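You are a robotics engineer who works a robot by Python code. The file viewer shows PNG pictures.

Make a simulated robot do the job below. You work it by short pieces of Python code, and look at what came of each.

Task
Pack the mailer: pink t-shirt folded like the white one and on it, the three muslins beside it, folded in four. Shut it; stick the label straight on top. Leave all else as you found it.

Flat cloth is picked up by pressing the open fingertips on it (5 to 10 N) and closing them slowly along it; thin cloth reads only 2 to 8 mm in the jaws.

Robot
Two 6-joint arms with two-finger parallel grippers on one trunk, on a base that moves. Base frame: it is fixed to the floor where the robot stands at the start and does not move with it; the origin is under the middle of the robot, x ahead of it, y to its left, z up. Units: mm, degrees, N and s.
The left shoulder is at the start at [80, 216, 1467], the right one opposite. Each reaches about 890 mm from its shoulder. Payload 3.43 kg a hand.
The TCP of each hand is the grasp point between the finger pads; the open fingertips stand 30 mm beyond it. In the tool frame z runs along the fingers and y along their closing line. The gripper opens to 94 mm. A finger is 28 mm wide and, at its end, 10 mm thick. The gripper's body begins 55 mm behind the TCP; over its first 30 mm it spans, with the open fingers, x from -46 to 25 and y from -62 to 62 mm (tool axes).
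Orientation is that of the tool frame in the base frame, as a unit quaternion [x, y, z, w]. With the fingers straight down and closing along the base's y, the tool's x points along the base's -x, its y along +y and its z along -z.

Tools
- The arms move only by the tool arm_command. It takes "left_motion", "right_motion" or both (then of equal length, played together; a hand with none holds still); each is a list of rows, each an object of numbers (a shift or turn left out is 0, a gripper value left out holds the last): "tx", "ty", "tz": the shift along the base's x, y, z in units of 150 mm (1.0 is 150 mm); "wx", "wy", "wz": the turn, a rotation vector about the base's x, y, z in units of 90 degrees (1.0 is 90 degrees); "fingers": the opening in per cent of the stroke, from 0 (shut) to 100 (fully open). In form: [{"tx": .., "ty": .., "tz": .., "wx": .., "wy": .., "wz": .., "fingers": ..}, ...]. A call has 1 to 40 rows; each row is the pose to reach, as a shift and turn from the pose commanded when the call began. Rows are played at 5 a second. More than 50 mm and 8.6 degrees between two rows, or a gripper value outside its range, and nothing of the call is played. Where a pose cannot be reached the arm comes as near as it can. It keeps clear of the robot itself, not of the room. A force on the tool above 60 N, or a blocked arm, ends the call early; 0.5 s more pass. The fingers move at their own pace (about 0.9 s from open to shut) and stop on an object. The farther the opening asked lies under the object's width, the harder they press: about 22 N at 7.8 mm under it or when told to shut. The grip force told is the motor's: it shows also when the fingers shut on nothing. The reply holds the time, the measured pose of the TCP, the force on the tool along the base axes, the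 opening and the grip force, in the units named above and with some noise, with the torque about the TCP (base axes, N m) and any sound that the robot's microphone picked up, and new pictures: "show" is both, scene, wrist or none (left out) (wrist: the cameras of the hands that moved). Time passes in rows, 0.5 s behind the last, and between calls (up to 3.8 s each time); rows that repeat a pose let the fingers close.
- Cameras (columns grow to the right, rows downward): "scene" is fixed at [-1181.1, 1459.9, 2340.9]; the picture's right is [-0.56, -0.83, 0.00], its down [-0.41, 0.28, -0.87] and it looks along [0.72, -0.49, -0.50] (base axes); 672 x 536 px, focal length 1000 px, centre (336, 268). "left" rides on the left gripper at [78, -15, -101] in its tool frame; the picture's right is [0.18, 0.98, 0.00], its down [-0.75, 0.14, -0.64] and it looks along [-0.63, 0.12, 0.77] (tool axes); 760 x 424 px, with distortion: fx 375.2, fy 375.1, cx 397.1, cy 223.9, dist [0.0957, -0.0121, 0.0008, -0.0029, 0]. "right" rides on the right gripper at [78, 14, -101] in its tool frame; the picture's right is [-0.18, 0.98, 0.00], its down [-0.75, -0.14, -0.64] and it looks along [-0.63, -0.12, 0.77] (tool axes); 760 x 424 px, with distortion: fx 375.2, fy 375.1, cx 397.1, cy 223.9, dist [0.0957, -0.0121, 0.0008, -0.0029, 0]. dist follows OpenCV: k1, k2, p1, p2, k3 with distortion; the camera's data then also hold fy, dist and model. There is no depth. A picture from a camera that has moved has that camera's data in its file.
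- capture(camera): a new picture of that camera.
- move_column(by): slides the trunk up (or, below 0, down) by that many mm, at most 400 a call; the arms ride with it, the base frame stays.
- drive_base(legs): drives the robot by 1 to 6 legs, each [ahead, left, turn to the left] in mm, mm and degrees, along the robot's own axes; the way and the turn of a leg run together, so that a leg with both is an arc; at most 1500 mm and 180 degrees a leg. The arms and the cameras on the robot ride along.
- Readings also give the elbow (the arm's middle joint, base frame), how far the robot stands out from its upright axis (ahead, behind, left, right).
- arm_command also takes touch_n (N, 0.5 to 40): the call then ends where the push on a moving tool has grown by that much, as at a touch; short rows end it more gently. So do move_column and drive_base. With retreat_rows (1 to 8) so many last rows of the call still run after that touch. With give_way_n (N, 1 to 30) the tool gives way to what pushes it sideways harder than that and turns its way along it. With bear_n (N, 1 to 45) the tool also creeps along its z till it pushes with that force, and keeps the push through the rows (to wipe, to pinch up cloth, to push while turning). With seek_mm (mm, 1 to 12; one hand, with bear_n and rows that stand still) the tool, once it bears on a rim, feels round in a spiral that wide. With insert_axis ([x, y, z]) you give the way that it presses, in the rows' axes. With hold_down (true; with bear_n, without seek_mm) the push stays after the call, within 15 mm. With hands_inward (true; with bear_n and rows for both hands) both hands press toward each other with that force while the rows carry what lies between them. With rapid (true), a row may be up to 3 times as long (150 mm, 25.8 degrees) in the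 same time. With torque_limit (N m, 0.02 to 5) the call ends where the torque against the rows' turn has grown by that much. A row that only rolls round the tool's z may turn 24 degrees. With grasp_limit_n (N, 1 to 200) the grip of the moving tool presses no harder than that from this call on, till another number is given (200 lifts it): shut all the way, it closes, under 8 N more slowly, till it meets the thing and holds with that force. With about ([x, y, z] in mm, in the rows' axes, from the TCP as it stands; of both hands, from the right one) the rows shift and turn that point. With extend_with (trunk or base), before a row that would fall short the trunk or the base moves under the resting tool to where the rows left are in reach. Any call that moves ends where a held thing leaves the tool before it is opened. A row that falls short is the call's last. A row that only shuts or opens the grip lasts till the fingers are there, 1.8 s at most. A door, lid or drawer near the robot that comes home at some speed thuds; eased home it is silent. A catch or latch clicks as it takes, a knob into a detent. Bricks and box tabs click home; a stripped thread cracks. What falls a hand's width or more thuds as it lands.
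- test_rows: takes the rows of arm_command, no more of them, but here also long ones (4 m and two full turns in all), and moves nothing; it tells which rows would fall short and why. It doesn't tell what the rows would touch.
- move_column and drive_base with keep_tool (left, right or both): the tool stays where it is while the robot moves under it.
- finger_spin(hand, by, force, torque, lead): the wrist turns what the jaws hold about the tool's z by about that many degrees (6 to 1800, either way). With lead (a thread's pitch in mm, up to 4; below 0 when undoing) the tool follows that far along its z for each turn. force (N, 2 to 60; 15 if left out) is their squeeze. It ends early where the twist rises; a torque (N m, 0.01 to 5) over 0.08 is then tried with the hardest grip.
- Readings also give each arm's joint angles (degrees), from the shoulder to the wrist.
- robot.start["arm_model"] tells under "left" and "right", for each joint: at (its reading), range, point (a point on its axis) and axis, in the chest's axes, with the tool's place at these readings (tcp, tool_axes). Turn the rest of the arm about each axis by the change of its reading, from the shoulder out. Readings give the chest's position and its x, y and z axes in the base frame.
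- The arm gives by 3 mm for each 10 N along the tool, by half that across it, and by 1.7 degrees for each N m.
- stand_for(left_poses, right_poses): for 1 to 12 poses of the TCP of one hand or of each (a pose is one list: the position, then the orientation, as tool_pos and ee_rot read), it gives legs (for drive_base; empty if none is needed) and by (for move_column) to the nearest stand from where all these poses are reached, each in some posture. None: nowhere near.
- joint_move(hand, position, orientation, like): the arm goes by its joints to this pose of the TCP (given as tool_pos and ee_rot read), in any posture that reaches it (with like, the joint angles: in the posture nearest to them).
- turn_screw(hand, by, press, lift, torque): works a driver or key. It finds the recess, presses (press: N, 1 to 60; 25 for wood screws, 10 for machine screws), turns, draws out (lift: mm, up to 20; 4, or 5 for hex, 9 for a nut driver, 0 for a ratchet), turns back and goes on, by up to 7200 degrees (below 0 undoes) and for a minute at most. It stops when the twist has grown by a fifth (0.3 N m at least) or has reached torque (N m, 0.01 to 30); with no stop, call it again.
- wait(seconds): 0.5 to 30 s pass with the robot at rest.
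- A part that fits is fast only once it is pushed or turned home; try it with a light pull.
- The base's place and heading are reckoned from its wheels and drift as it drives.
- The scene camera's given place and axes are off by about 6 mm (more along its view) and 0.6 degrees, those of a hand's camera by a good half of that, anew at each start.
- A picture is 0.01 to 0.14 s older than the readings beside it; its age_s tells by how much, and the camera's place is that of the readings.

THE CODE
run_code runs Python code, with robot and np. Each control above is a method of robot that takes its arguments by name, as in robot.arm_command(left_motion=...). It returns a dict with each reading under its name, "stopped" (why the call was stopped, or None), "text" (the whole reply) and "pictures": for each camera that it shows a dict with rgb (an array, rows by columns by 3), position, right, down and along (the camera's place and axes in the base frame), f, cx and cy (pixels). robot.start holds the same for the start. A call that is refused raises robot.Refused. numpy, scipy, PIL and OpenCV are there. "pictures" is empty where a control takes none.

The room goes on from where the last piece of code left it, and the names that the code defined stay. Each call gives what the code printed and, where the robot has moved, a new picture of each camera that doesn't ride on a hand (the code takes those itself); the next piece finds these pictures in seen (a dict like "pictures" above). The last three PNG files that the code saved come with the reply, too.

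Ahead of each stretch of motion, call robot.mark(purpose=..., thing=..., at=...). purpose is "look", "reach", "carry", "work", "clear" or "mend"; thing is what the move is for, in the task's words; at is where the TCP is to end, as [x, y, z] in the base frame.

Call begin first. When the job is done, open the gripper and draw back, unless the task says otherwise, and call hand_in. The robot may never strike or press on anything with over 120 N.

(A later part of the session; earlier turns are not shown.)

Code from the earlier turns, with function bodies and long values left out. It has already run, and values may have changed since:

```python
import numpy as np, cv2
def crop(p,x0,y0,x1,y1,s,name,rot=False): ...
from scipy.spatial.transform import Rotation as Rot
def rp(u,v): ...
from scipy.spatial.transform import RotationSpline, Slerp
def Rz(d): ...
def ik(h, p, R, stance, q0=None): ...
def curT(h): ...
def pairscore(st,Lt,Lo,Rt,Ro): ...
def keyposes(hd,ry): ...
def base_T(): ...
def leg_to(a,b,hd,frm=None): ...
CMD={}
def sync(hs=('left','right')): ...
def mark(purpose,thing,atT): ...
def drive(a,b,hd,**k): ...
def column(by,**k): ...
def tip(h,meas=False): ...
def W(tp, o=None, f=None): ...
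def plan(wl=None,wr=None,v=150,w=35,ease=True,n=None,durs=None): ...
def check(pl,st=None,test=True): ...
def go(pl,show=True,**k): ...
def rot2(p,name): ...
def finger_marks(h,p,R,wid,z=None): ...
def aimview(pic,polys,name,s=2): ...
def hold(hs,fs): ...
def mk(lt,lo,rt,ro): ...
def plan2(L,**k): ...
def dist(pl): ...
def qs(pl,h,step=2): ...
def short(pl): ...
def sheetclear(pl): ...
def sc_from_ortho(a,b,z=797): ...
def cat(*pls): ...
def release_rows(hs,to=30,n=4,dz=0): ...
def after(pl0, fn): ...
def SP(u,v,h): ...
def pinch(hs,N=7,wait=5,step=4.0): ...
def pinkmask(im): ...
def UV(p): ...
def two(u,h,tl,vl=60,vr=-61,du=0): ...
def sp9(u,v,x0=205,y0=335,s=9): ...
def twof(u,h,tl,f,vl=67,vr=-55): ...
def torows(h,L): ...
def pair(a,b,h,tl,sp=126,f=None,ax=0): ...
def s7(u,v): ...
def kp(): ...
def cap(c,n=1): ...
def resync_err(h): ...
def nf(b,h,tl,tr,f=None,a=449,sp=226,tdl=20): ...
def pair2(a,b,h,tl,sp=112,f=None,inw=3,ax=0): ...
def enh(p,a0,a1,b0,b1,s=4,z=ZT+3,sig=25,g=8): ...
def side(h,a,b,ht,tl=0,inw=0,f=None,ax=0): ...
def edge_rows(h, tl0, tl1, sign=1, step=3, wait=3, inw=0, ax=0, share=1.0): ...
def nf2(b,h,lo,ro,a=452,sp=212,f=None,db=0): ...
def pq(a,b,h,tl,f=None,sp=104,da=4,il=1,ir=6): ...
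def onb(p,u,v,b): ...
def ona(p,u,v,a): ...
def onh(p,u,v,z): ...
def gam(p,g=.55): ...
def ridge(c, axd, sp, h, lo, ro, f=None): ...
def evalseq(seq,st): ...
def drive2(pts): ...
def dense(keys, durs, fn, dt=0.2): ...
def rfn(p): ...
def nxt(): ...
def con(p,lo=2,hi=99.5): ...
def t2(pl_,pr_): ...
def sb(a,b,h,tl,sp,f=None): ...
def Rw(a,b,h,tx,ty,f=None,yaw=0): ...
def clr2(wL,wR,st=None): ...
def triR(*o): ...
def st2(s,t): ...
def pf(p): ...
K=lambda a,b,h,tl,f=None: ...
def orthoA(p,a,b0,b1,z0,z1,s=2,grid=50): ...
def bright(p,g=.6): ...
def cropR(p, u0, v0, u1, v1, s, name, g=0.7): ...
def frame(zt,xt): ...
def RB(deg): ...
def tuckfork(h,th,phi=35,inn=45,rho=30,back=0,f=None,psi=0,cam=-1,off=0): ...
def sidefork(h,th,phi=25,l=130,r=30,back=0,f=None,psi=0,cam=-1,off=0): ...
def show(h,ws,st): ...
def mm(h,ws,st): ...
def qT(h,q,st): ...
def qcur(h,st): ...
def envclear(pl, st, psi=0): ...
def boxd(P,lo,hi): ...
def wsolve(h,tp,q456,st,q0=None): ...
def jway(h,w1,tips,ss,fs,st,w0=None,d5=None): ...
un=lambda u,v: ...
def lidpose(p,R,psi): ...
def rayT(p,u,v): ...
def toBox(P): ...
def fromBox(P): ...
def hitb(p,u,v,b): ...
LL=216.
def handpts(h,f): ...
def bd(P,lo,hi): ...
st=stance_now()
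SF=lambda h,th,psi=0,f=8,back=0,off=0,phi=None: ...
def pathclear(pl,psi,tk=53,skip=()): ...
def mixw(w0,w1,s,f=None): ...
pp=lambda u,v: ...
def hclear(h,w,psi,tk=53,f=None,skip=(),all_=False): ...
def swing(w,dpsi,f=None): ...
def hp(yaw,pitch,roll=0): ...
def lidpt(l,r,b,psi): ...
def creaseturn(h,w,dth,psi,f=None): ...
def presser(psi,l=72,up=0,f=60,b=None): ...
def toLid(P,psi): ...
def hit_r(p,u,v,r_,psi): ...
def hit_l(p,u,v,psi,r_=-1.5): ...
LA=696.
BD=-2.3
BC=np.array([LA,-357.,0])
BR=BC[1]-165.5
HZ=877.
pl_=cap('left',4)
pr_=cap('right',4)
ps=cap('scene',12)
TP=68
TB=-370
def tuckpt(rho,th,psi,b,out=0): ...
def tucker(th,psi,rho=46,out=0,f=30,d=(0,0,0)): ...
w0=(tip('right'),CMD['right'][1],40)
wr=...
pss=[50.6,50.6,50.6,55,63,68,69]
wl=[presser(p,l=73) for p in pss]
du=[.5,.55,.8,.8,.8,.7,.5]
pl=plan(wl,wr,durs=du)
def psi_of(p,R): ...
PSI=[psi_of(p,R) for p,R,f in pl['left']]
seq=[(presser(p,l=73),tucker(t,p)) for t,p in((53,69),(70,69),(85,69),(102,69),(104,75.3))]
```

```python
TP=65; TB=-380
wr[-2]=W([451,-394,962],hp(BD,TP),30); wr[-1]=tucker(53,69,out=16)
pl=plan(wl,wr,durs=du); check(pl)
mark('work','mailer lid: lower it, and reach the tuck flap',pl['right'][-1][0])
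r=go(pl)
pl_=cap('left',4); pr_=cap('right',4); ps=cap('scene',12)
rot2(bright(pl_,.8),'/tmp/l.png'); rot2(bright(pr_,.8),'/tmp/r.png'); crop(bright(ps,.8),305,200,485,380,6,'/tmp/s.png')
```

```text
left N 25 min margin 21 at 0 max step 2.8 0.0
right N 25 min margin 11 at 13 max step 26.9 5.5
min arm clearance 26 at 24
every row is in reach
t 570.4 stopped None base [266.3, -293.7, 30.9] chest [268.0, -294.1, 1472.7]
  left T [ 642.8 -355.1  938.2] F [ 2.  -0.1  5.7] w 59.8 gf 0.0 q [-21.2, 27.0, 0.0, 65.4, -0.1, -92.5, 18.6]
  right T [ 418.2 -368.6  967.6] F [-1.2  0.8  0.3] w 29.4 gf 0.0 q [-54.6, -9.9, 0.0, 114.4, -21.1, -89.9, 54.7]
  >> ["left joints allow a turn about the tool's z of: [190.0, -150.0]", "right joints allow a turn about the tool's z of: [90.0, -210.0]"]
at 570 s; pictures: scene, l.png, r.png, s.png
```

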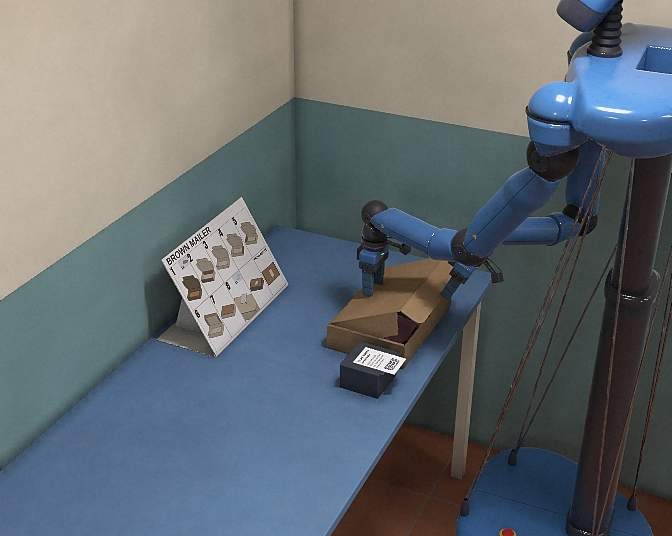

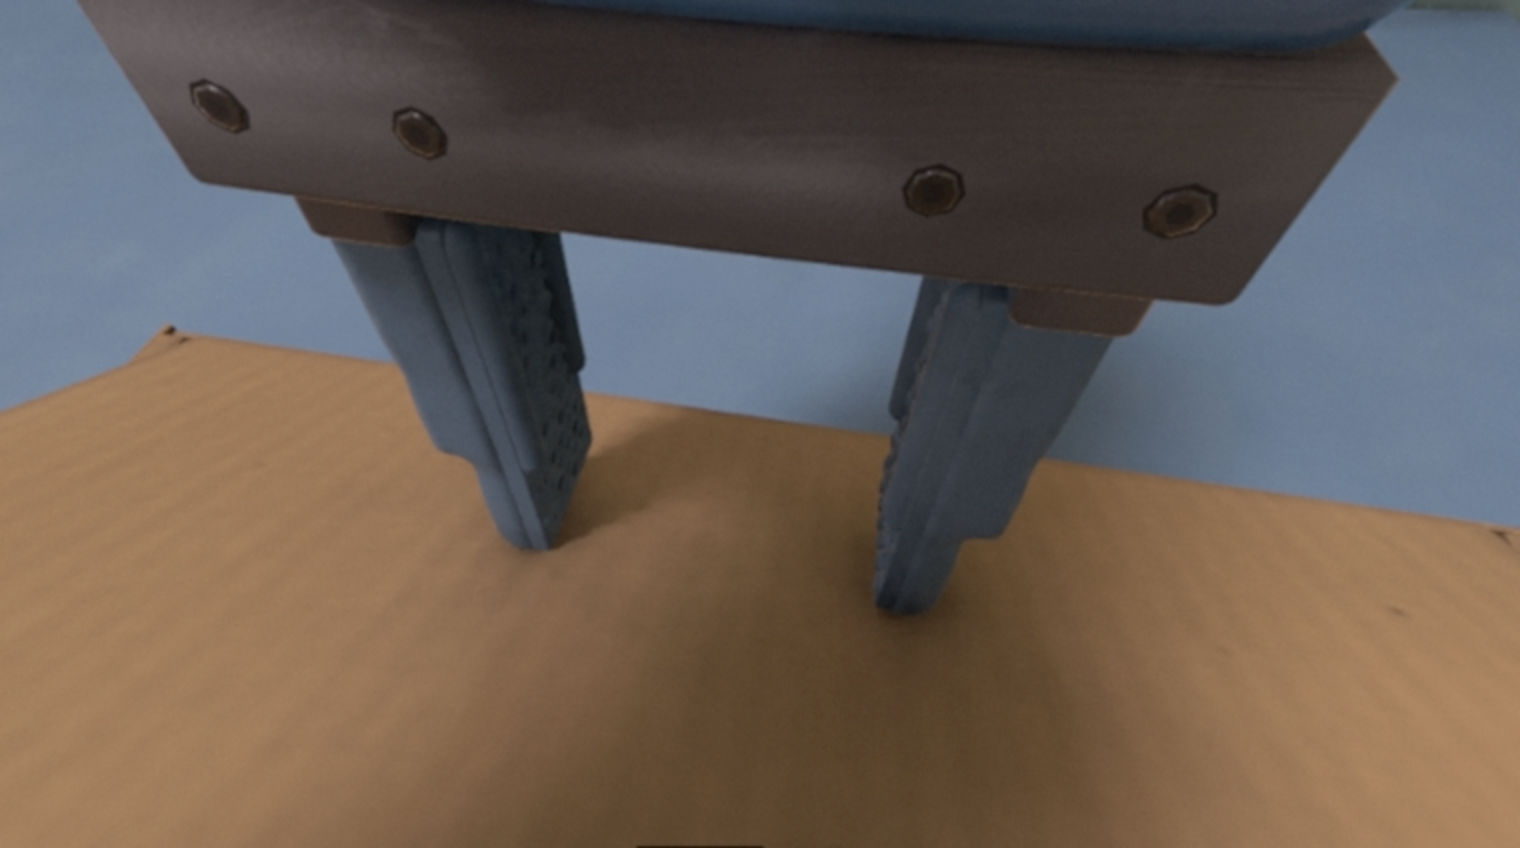

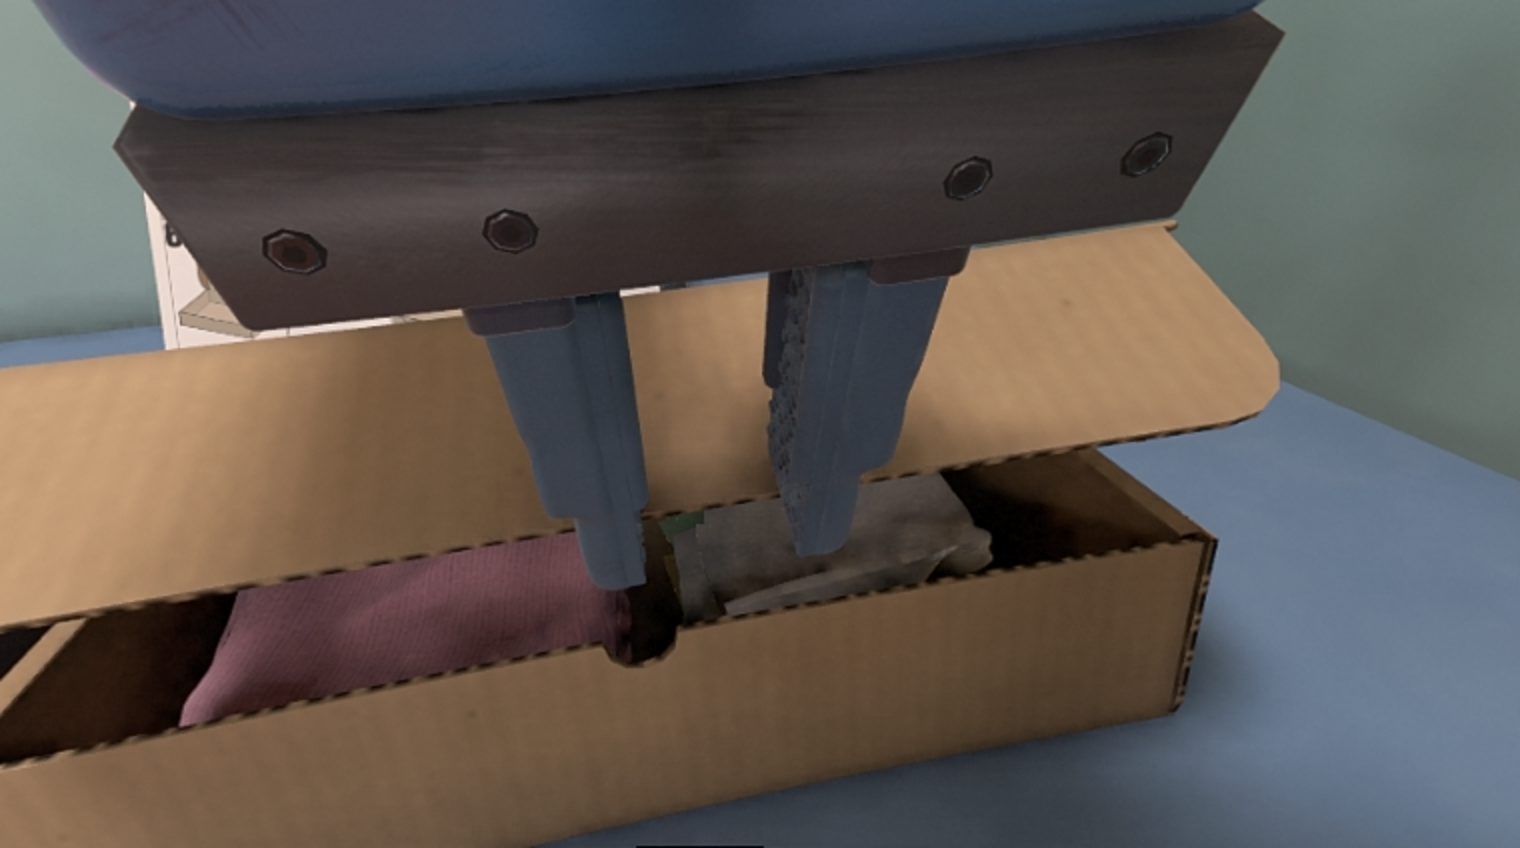

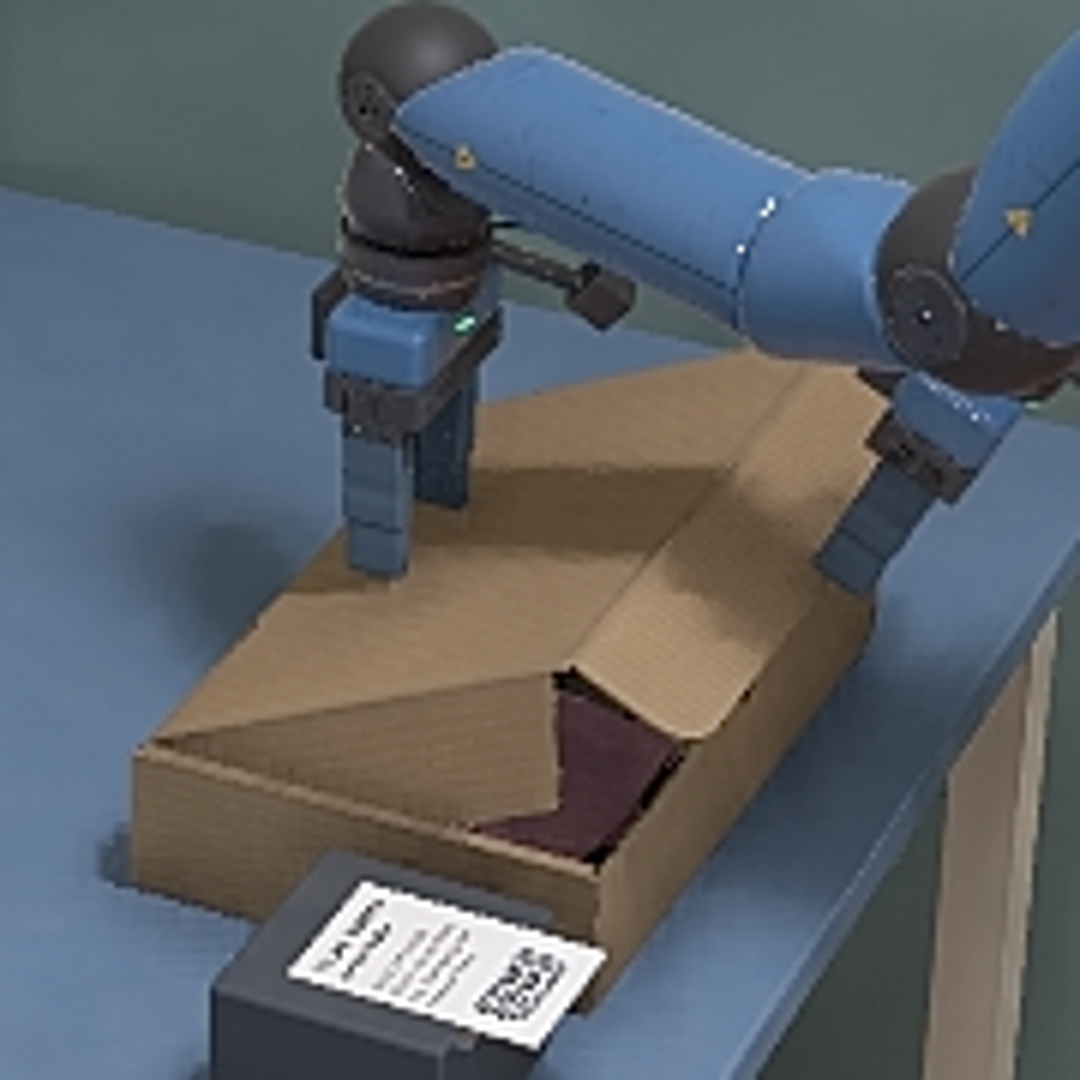

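```python
pr_=cap('right',8)
F1=onh(pr_,1175,713,801); F2=onh(pr_,560,840,801); print('foot',F1.round(1),F2.round(1),np.degrees(np.arctan2(-(F2-F1)[0],(F2-F1)[1])))
A_=onh(pl_,166,326,876); print('back left',A_.round(1), 'hinge',[onh(pl_,u,v,878.5).round(1) for u,v in[(195,334),(700,409),(1490,523)]])
def hitx(p,u,v,a):
    o,d=rayT(p,*rp(u,v)); o=toBox(o); d=Rz(-BD)@d; return (o+d*(a-o[0])/d[0]).round(1)
aF=toBox(F1)[0]; print('front outer a (box)',aF,toBox(F2)[0])
print('wall top',[hitx(pr_,u,v,aF+1.5) for u,v in[(1197,538),(680,627),(604,646),(10,767)]],'notch',hitx(pr_,640,664,aF+1.5))
def hit_circle(p,u,v,C,rad,first=True):
    o,d=rayT(p,*rp(u,v)); o=toBox(o); d=Rz(-BD)@d; ts=np.linspace(20,500,9601); P=o+ts[:,None]*d
    e=np.hypot(P[:,0]-C[0],P[:,2]-C[1])-rad; i=np.where(np.sign(e[1:])!=np.sign(e[:-1]))[0]
    return [P[j].round(1) for j in i]
print('crease',hit_circle(pr_,1172,224,(LA-2,HZ),217.5),hit_circle(pr_,700,287,(LA-2,HZ),217.5),hit_circle(pr_,5,369,(LA-2,HZ),217.5))
print('crease end by b',hitb(pr_,*rp(1175,224),BR))
print('tip',toBox(tip('right',True)),toBox(tip('left',True)))
```

```text
foot [ 468.3 -525.4  801. ] [ 474.9 -316.2  801. ] -1.7976387448009272
back left [ 702.3 -179.1  876. ] hinge [array([ 698.5, -191.7,  878.5]), array([ 692.6, -340.9,  878.5]), array([ 686.5, -524.9,  878.5])]
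front outer a (box) 475.2780245303432 473.4427163924713
wall top [array([ 476.8, -531.6,  872.4]), array([ 476.8, -371. ,  871.5]), array([ 476.8, -348.6,  869.8]), array([ 476.8, -201.8,  870.2])] notch [ 476.8 -357.9  860.7]
crease [array([ 495.7, -521.2,  966.5])] [array([ 496. , -388.9,  966.9])] [array([ 495.9, -228.6,  966.9])]
crease end by b [ 496.3 -522.5  966.2]
tip [ 431.8 -379.7  940.5] [ 642.8 -357.2  908.2]
at 570 s; pictures: none, as the robot has not moved
```

```python
C=(496.5,965.5); e=hit_circle(pr_,700,512,C,65); print(e,[np.degrees(np.arctan2(C[0]-x[0],x[2]-C[1]))-65.7 for x in e])
LA=693.; BD=-2.1; BC=np.array([LA,-357.5,0]); BL=BC[1]+165.5; BR=BC[1]-165.5; LL=214.5; WT=872.
RHO=44
wr=[tucker(53,65.7,RHO,out=5)]+[tucker(t,p,RHO) for t,p in((55,65.7),(64,66),(74,66.4),(84,66.8),(94,67),(104,67))]
pl=plan(None,wr,durs=[.4,.35,.3,.3,.3,.35,.4]); check(pl)
mark('work','mailer lid: push the tuck flap in',pl['right'][-1][0])
r=go(pl)
pl_=cap('left',4); pr_=cap('right',4); ps=cap('scene',12)
rot2(bright(pl_,.8),'/tmp/l.png'); rot2(bright(pr_,.8),'/tmp/r.png'); crop(bright(ps,.8),305,200,485,380,6,'/tmp/s.png')
```

```text
[array([ 439.7, -378. ,  933.8]), array([ 489.9, -381.6,  900.8])] [np.float64(53.465824675173025), np.float64(108.47544661900959)]
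right N 14 min margin 25 at 0 max step 5.5 0.1
min arm clearance 26 at 0
every row is in reach
t 573.4 stopped None base [266.3, -293.7, 30.9] chest [267.8, -293.9, 1472.7]
  left T [ 642.7 -355.1  935.9] F [1.8 1.  0.7] w 59.8 gf 0.1 q [-21.3, 27.0, 0.0, 65.1, -0.1, -91.9, 18.7]
  right T [ 458.2 -371.4  940. ] F [-5.3  0.3  0.7] w 29.0 gf 0.1 q [-48.1, -6.6, 0.0, 106.4, -19.3, -83.6, 50.3]
  >> ["right joints allow a turn about the tool's z of: [120.0, -220.0]"]
at 574 s; pictures: scene, l.png, r.png, s.png
```

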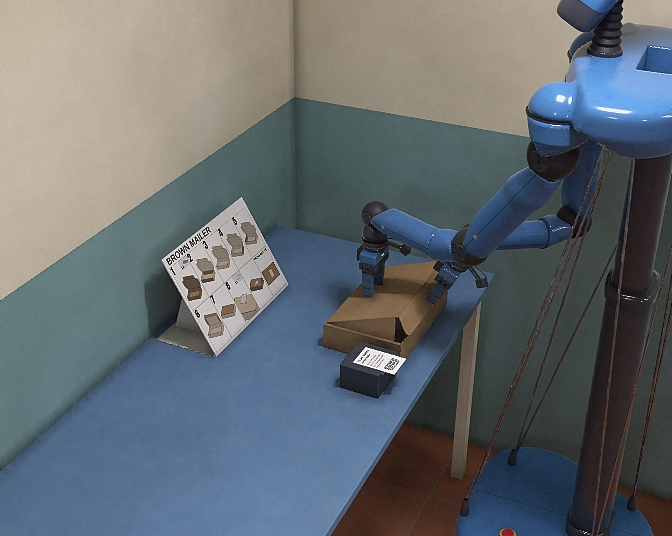

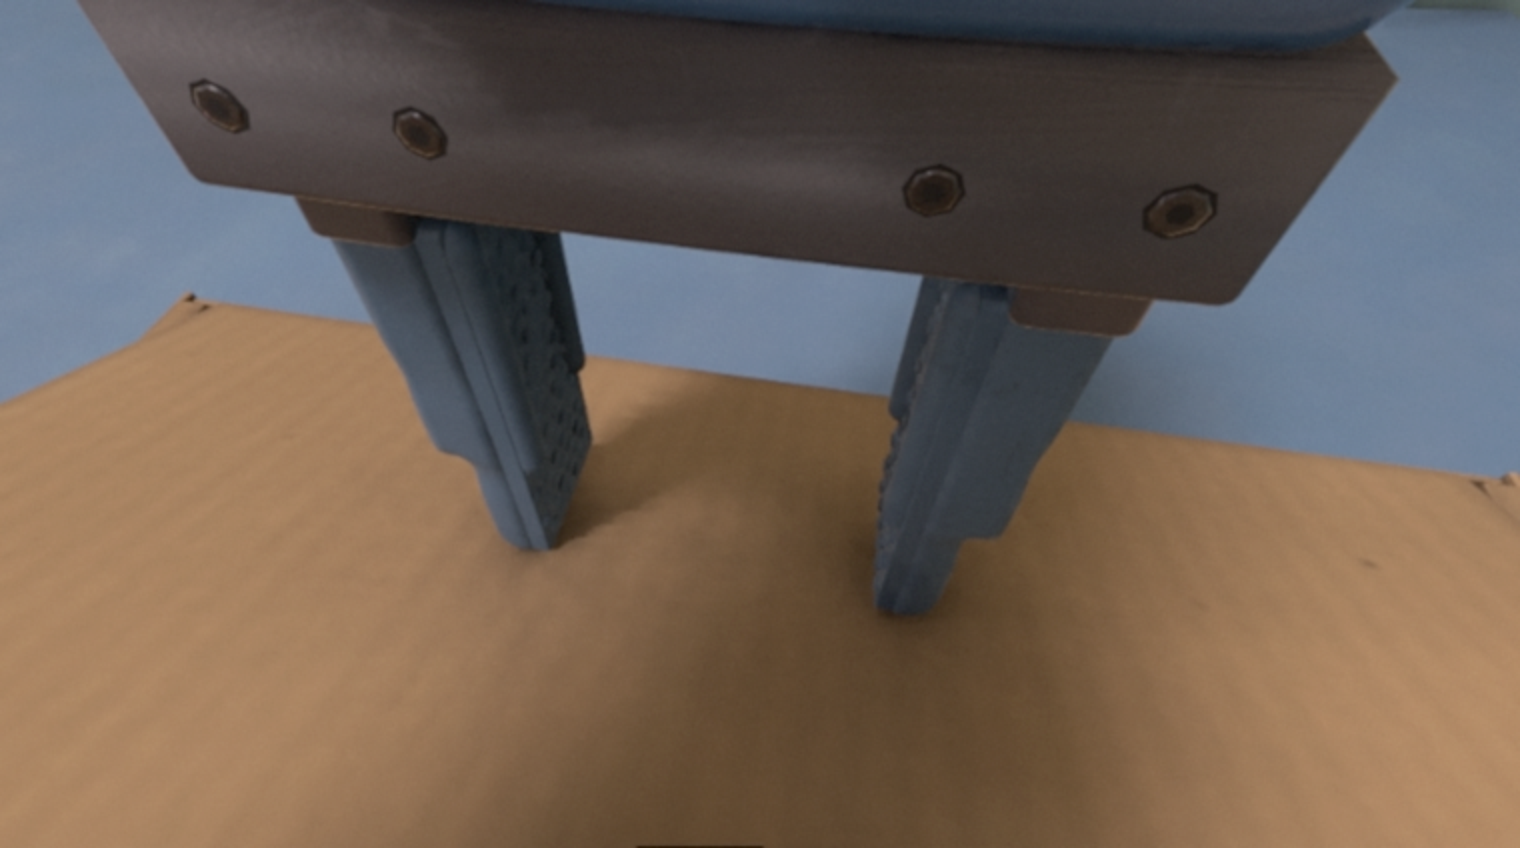

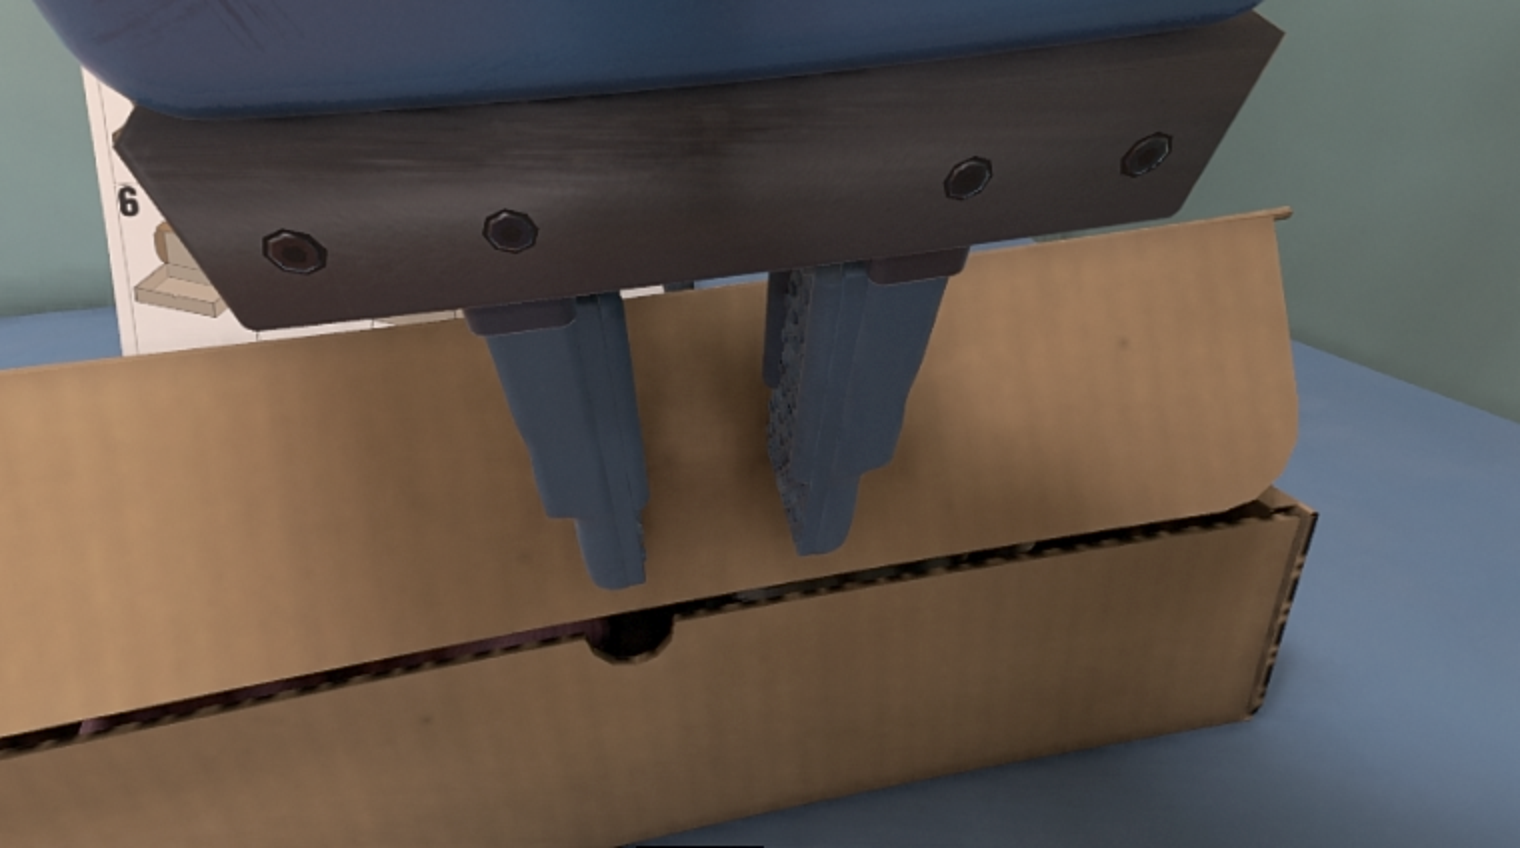

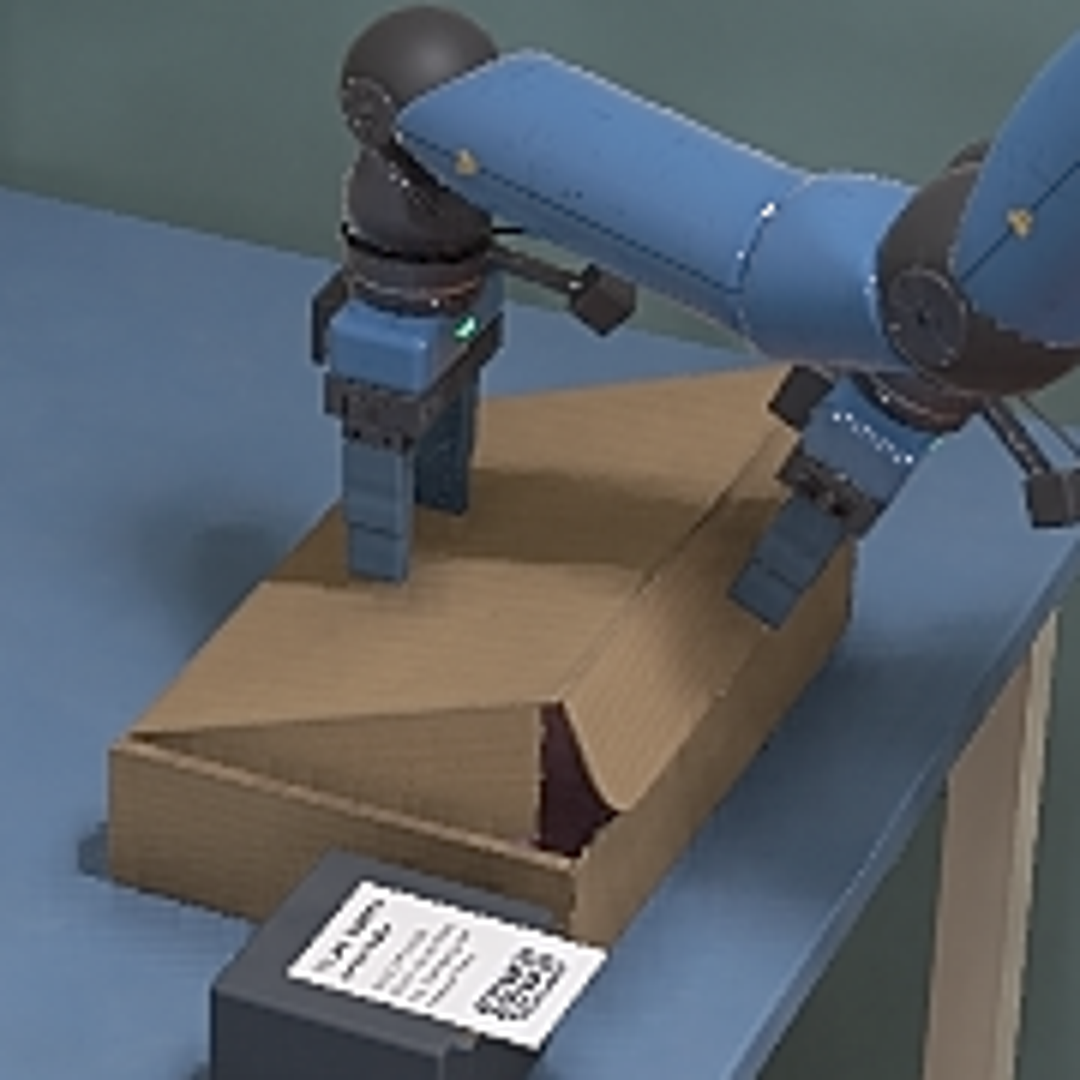

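```python
pr_=cap('right',8)
def meas_front(foot1,foot2,tops,creases,edges,hinges):
    F1=onh(pr_,*foot1,801); F2=onh(pr_,*foot2,801); aF=(toBox(F1)[0]+toBox(F2)[0])/2
    print('foot',toBox(F1).round(1),toBox(F2).round(1))
    print('wall top',[hitx(pr_,u,v,aF+1.5) for u,v in tops])
    Hh=[toBox(onh(pl_,u,v,878.5)).round(1) for u,v in hinges]; print('hinge',Hh); aH=np.mean([x[0] for x in Hh])
    Cs=[hit_circle(pr_,u,v,(aH,HZ),216.5)[0] for u,v in creases]; print('crease',Cs); C=np.mean(Cs,0)
    al=np.degrees(np.arctan2(C[2]-HZ,aH-C[0])); print('alpha',al)
    for u,v in edges:
        e=hit_circle(pr_,u,v,(C[0]+1,C[2]-1),65); print('edge',e,[round(np.degrees(np.arctan2(C[0]+1-x[0],x[2]-C[2]+1))%360-90+al,1) for x in e])
meas_front((1250,718),(640,842),[(1290,514),(675,617),(586,631),(10,752)],[(1280,211),(700,289),(5,371)],[(1150,519),(720,595),(200,697)],[(215,302),(700,371),(1470,478)])
R=curT('right')[1]; print('contact edge',toBox(tip('right',True)-14*R[:,0]).round(1),'presser',toBox(tip('left',True)).round(1))
```

```text
foot [ 487.3 -533.2  801. ] [ 485.5 -352.8  801. ]
wall top [array([ 487.9, -529.7,  872.6]), array([ 487.9, -370.2,  871.9]), array([ 487.9, -348.8,  872.6]), array([ 487.9, -231.2,  871.3])]
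hinge [array([ 703.1, -191.5,  878.5]), array([ 703.6, -338.4,  878.5]), array([ 703.5, -524. ,  878.5])]
crease [array([ 499.2, -517.9,  949.1]), array([ 499.4, -385.3,  949.5]), array([ 499.3, -255.5,  949.3])]
alpha 19.50608603698671
edge [array([ 446.6, -456.6,  911.7]), array([ 474.6, -480.6,  888.6])] [np.float64(53.8), np.float64(86.2)]
edge [array([ 448.7, -377.9,  908.7]), array([ 470.6, -380. ,  890.5])] [np.float64(57.0), np.float64(82.3)]
edge [array([ 449.7, -293.7,  907.5]), array([ 468.9, -280.4,  891.4])] [np.float64(58.4), np.float64(80.6)]
contact edge [ 484.3 -380.1  918.8] presser [ 642.7 -357.   905.9]
at 574 s; pictures: none, as the robot has not moved
```

```python
LA=703.4; BC=np.array([LA,-357.5,0])
Dv=lambda da,dz: Rz(BD)@np.array([da,0,dz])
l0=tip('left'); RL=CMD['left'][1]; lT=presser(70.3,l=35)[0]; print(l0,lT)
wl=[W(l0+Dv(6,2.5),RL),W((l0+lT)/2+Dv(3,4),RL),W(lT+Dv(1,3),RL),W(lT+Dv(0,-1),RL)]
pl=plan(wl,None,durs=[.2,.3,.35,.3])
mark('mend','mailer: pin it near the hinge, it slid under the push',lT+[0,0,30]); r=go(pl)
r0=tip('right'); RR=CMD['right'][1]
pl=plan(None,[W(r0+Dv(7,-1),RR),W(r0+Dv(14,-1.5),RR)],durs=[.5,.5]); print(short(pl))
mark('work','mailer lid: push the tuck flap in',pl['right'][-1][0]); r=go(pl)
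pl_=cap('left',4); pr_=cap('right',8); ps=cap('scene',12)
rot2(bright(pl_,.8),'/tmp/l.png'); rot2(bright(pr_,.8),'/tmp/r.png'); crop(bright(ps,.8),305,200,485,380,6,'/tmp/s.png')
```

```text
[ 642.5 -354.9  904.8] [ 685.1 -356.8  890.5]
t 575.3 stopped None base [266.3, -293.7, 30.9] chest [266.7, -294.5, 1472.8]
  left T [ 685.4 -357.2  922.5] F [-0.5 -0.4  5.7] w 59.8 gf 0.1 q [-19.9, 37.1, 0.0, 45.2, 0.0, -82.3, 17.2]
  right T [ 458.3 -371.   940.6] F [-3.  -0.1  0. ] w 29.0 gf 0.0 q [-48.1, -6.6, 0.0, 106.3, -19.4, -83.4, 50.3]
  >> ["left joints allow a turn about the tool's z of: [190.0, -150.0]"]
every row is in reach
t 577.0 stopped None base [266.3, -293.7, 30.9] chest [267.2, -294.6, 1472.7]
  left T [ 686.5 -357.2  923. ] F [ 2.1 -0.8  5.9] w 59.8 gf 0.2 q [-19.8, 37.0, 0.0, 45.5, 0.0, -82.2, 17.3]
  right T [ 471.3 -371.5  938.6] F [-7.8  0.3  0.9] w 29.4 gf 0.2 q [-46.2, -5.2, 0.0, 104.6, -18.6, -82.9, 48.6]
  >> ["right joints allow a turn about the tool's z of: [120.0, -220.0]"]
at 577 s; pictures: scene, l.png, r.png, s.png
```

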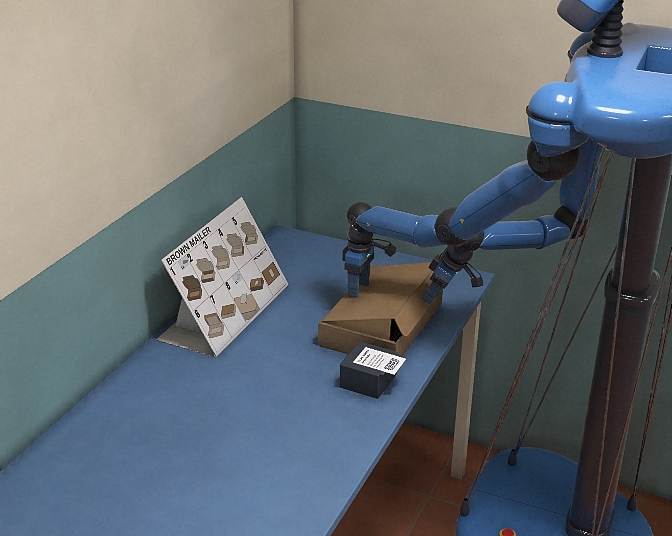

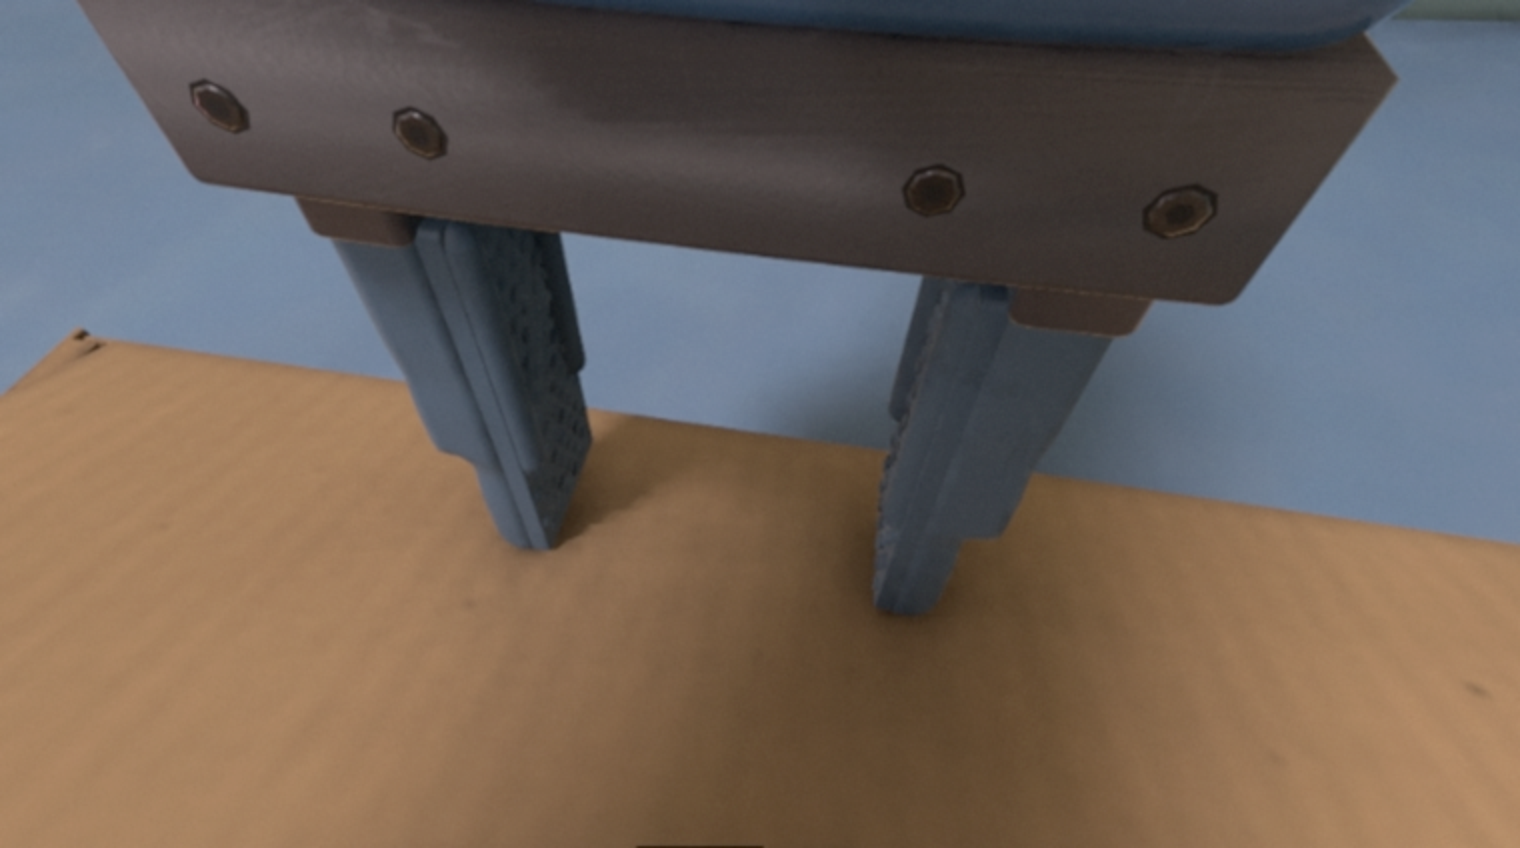

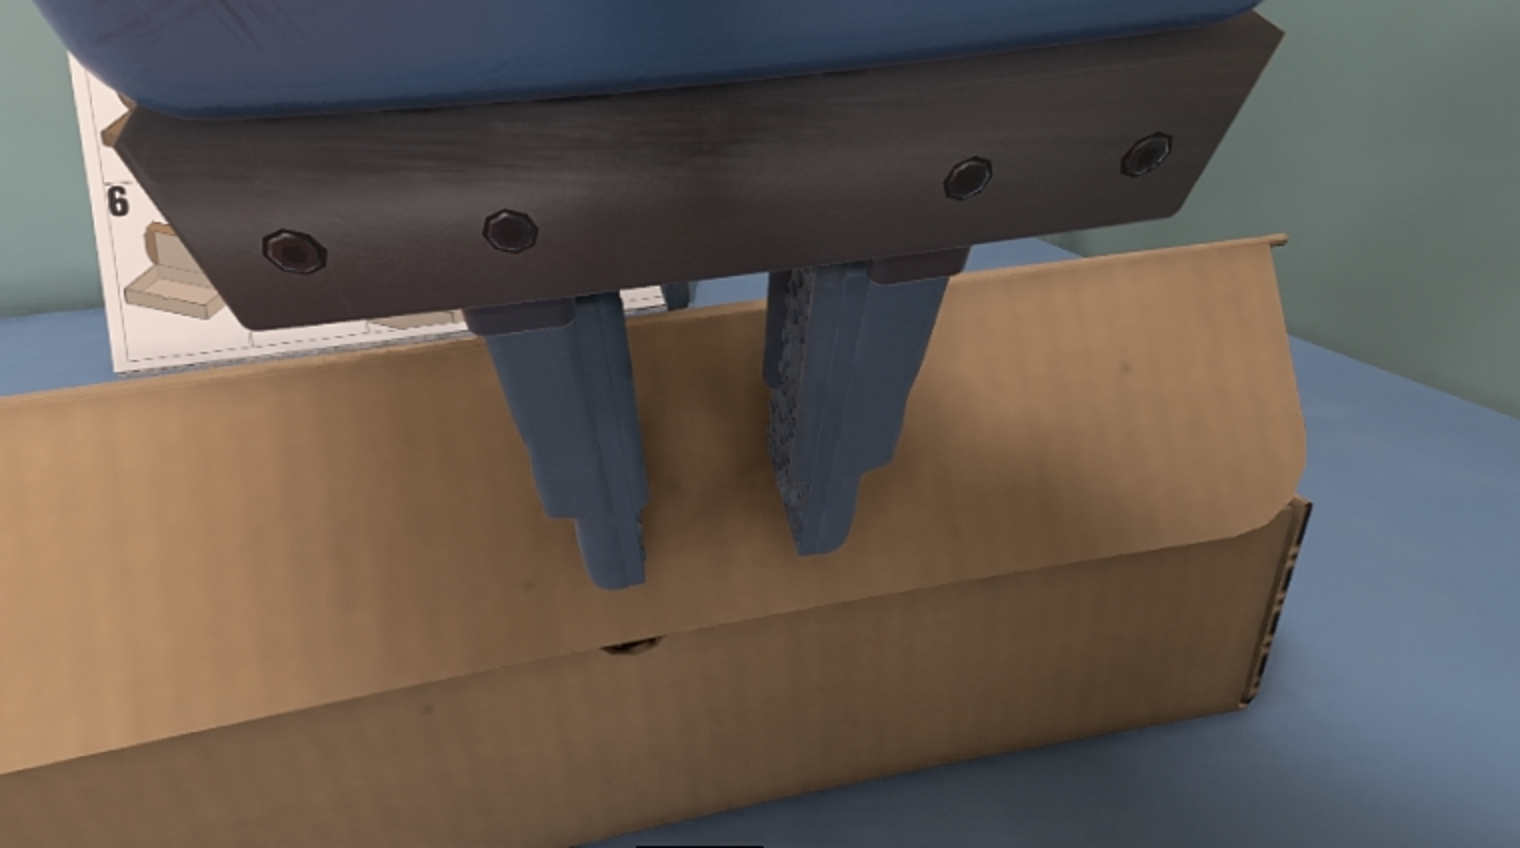

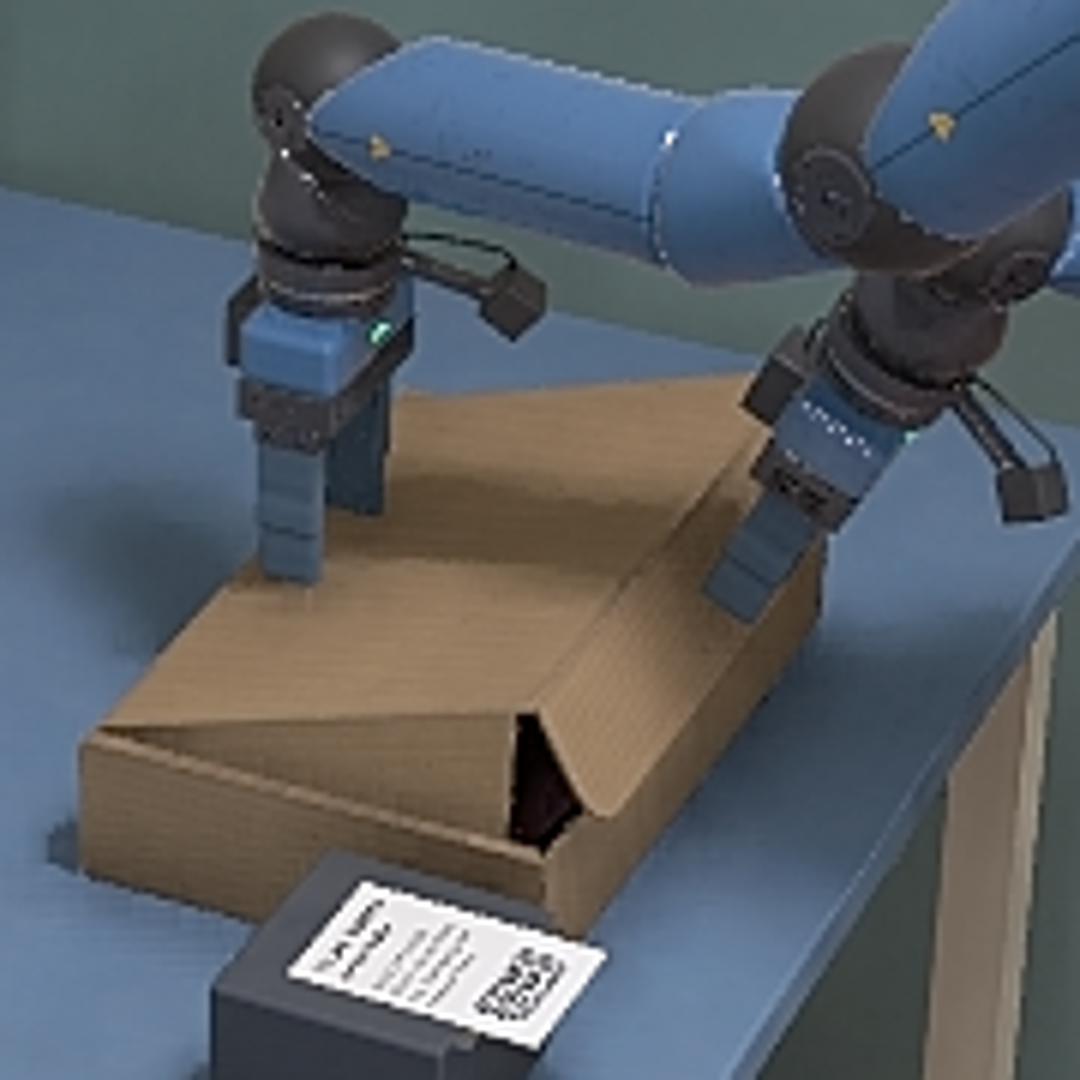

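```python
meas_front((1243,708),(590,842),[(1300,498)],[(1277,239),(700,308),(5,398)],[(1150,549),(720,624),(200,729)],[(110,340),(700,424),(1500,541)])
R=curT('right')[1]; print('contact edge',toBox(tip('right',True)-14*R[:,0]).round(1),'presser',toBox(tip('left',True)).round(1))
print('crease end by b',hitb(pr_,*rp(1286,238),BR+0), 'notch bottom',hitx(pr_,632,654,502))
r=robot.wait(seconds=0.5) if False else None
```

```text
foot [ 502.6 -532.9  801. ] [ 500.5 -339.5  801. ]
wall top [array([ 503.1, -533.6,  874. ])]
hinge [array([ 717.8, -191.4,  878.5]), array([ 719.1, -345.7,  878.5]), array([ 720.4, -511.6,  878.5])]
crease [array([ 512.3, -518.8,  941.3]), array([ 513.1, -385. ,  943.7]), array([ 512.8, -253. ,  942.7])]
alpha 17.62605534063347
edge [array([ 463.7, -461.2,  900. ]), array([ 478.1, -473.7,  887.2])] [np.float64(57.3), np.float64(74.4)]
edge [array([ 467. , -377.9,  896.4]), array([ 473.7, -378.5,  890.3])] [np.float64(61.6), np.float64(69.6)]
edge [] []
contact edge [ 497.3 -380.   917.3] presser [ 686.7 -357.8  893. ]
crease end by b [ 514.4 -523.   940.5] notch bottom [ 502.  -358.5  860.7]
at 577 s; pictures: none, as the robot has not moved
```

```python
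LA=719.; BC=np.array([LA,-357.5,0]); BD=-1.9
VP=25; VB=-360
RV=hp(BD,VP,-90); print('camera side',RV[:,0].round(2),'closing',RV[:,1].round(2))
if RV[1,0]>0: RV=hp(BD,VP,90); print('camera side',RV[:,0].round(2),'closing',RV[:,1].round(2))
UPV=RV[:,1]*np.sign(RV[2,1])
def vgrip(th,psi,rho=38,out=0,f=44,d=(0,0)):
    c=tuckpt(rho,th,psi,VB,2+out)+Dv(*d); return W(c+UPV*f/2,RV,f)
w0=(tip('right'),CMD['right'][1],30); w1=vgrip(53,70,out=14,f=46)
def mixR(R0,R1,s): return Slerp([0,1],Rot.from_matrix([R0,R1]))(s).as_matrix()
wr=[W(w0[0]+Dv(-14,5),w0[1],30),W(w0[0]+Dv(-34,24),mixR(w0[1],RV,.12),30),W(fromBox([440,-370,955]),mixR(w0[1],RV,.5),36),W(fromBox([452,-362,958]),mixR(w0[1],RV,.85),44),w1]
l0=tip('left',True); wl=[W(l0+Dv(0,dz),CMD['left'][1]) for dz in(-3.5,-2.5,-1,1,2)]; print(tip('left'),l0)
pl=plan(wl,wr,durs=[.35,.5,1.15,1.05,.55]); check(pl)
print([hclear('right',(p+30*R[:,2],R,f),71)[0] for p,R,f in pl['right']])
print(np.array([ik('right',p,R,st)[0] for p,R,f in pl['right']]).round(0)[::3])
def backstop(gap=0,z=858,pitch=70,f=60):
    R=hp(BD,pitch); K=fromBox([LA+1.8+gap,BC[1],HZ+1]); t=(HZ+1-z)/np.sin(np.radians(pitch))
    return W(K-14*R[:,0]+t*R[:,2],R,f)
evalseq([(backstop(),vgrip(t,p)) for t,p in((53,70),(80,70),(104,70),(104,77))],st)
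print(hclear('left',backstop(),69,all_=True),[hclear('right',vgrip(t,p),p,t,all_=True) for t,p in((53,70),(80,70),(104,70),(104,77))])
```

```text
camera side [-0. -1. -0.] closing [-0.4  0.  -0.9]
[ 685.1 -356.8  889.5] [ 686.7 -357.2  893. ]
left N 20 min margin 32 at 16 max step 0.9 0.0
right N 20 min margin 24 at 7 max step 13.4 6.2
min arm clearance 34 at 4
right hand would fall short: row 8, 9, 10, 11, 12, 13, 14, 15, 16, 17, 18, 19, 20 (row 8: the arm would meet the robot's body; short by 4.0 mm and 5.0 degrees; no clear posture reaches the last pose from here; it does with the base 0.0 mm ahead and 100.0 to the left; it does with the tool turned by [-7.0, 13.0, 0.0] degrees about the base axes; with extend_with the robot looks for a place from which the rows are in reach)
[0, -1, -1, 10, 20, 26, 31, 36, 39, 41, 42, 41, 40, 38, 35, 32, 29, 22, 15, 12]
[[-46.  -5. 105. -19. -83.  49.]
 [-52.  -7. 109. -23. -87.  47.]
 [-59.  -8. 110. -33. -90.  39.]
 [-66.  -8. 108. -42. -91.  29.]
 [-70.  -9. 104. -51. -88.  18.]
 [-72. -10. 101. -58. -82.   7.]
 [-68. -11. 100. -63. -72.  -6.]]
[ 741. -358.  863.] [ 494. -353.  951.] mg 41 42 cl 68 Lq3,q6 [43. 21.] Rq [-65. -11.  96. -65. -68.  -6.]
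[ 741. -358.  863.] [ 506. -353.  938.] mg 41 44 cl 74 Lq3,q6 [43. 21.] Rq [-63.  -9.  93. -65. -65.  -5.]
[ 741. -358.  863.] [ 521. -353.  933.] mg 41 47 cl 65 Lq3,q6 [43. 21.] Rq [-60.  -8.  91. -66. -62.  -5.]
[ 741. -358.  863.] [ 518. -353.  907.] mg 41 46 cl 77 Lq3,q6 [43. 21.] Rq [-61.  -7.  85. -68. -61.   0.]
{'fing/box': 3, 'fing/lid': 2, 'cam/lid': 21} [{'fing/lid': 24, 'fing/tuck': 0}, {'fing/lid': 7, 'fing/tuck': 0}, {'fing/lid': 5, 'fing/tuck': 0}, {'fing/box': 6, 'fing/lid': 4, 'fing/tuck': 0}]
at 577 s; pictures: scene
```

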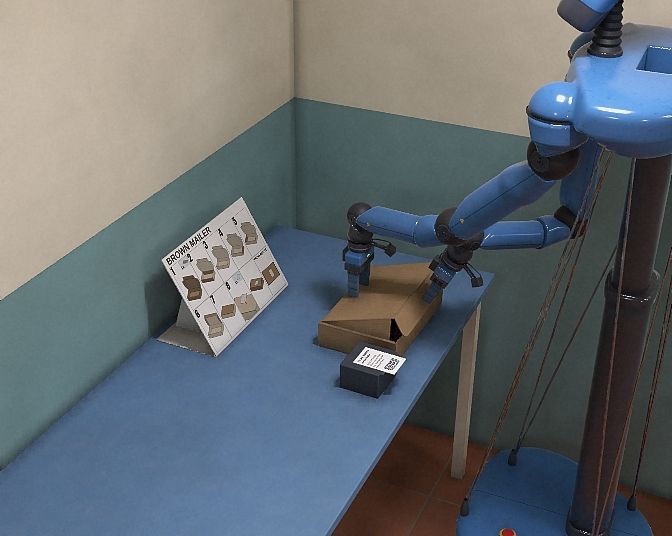

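```python
VP=27; VB=-418; VY=3
RV=hp(BD+VY,VP,-90); UPV=RV[:,1]*np.sign(RV[2,1]); print(RV[:,0].round(2))
w1=vgrip(53,70,out=14,f=46)
wr=[W(w0[0]+Dv(-15,6),w0[1],30),W(w0[0]+Dv(-35,26)+[0,-10,0],mixR(w0[1],RV,.12),30),W(fromBox([443,-418,957]),mixR(w0[1],RV,.5),36),W(fromBox([458,-424,962]),mixR(w0[1],RV,.85),44),w1]
pl=plan(wl,wr,durs=[.35,.5,1.15,1.05,.55]); check(pl)
print([hclear('right',(p+30*R[:,2],R,f),71)[0] for p,R,f in pl['right']])
print(np.array([ik('right',p,R,st)[0] for p,R,f in pl['right']]).round(0)[::3])
def backstop(gap=0,z=858,pitch=70,f=88,b=-385):
    R=hp(BD,pitch); K=fromBox([LA+1.8+gap,b,HZ+1]); t=(HZ+1-z)/np.sin(np.radians(pitch))
    return W(K-14*R[:,0]+t*R[:,2],R,f)
evalseq([(backstop(),vgrip(t,p)) for t,p in((53,70),(80,70),(104,70),(104,77))],st)
```

```text
[ 0. -1. -0.]
left N 20 min margin 32 at 16 max step 0.9 0.0
right N 20 min margin 27 at 4 max step 13.1 6.3
min arm clearance 40 at 2
right hand would fall short: row 11, 12, 13, 14, 15, 16, 17, 18, 19, 20 (row 11: the arm would meet the robot's body; short by 2.0 mm and 3.0 degrees; another posture of the arm reaches the last pose; with extend_with the robot looks for a place from which the rows are in reach)
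[-1, 0, 0, 13, 22, 28, 33, 37, 40, 42, 43, 42, 41, 39, 36, 32, 28, 22, 15, 12]
[[-46.  -5. 105. -19. -83.  49.]
 [-52.  -8. 110. -23. -87.  46.]
 [-57. -11. 113. -32. -88.  36.]
 [-62. -15. 114. -40. -87.  25.]
 [-65. -18. 113. -48. -82.  13.]
 [-65. -21. 111. -55. -74.   2.]
 [-60. -21. 109. -60. -63. -11.]]
[ 740. -386.  863.] [ 493. -410.  951.] mg 36 42 cl 88 Lq3,q6 [38. 24.] Rq [-57. -20. 105. -61. -58. -12.]
[ 740. -386.  863.] [ 505. -410.  938.] mg 36 45 cl 78 Lq3,q6 [38. 24.] Rq [-55. -19. 102. -62. -55. -11.]
[ 740. -386.  863.] [ 520. -411.  932.] mg 36 47 cl 65 Lq3,q6 [38. 24.] Rq [-52. -17. 100. -61. -52. -12.]
[ 740. -386.  863.] [ 517. -411.  907.] mg 36 50 cl 77 Lq3,q6 [38. 24.] Rq [-52. -16.  94. -65. -51.  -7.]
at 577 s; pictures: scene
```

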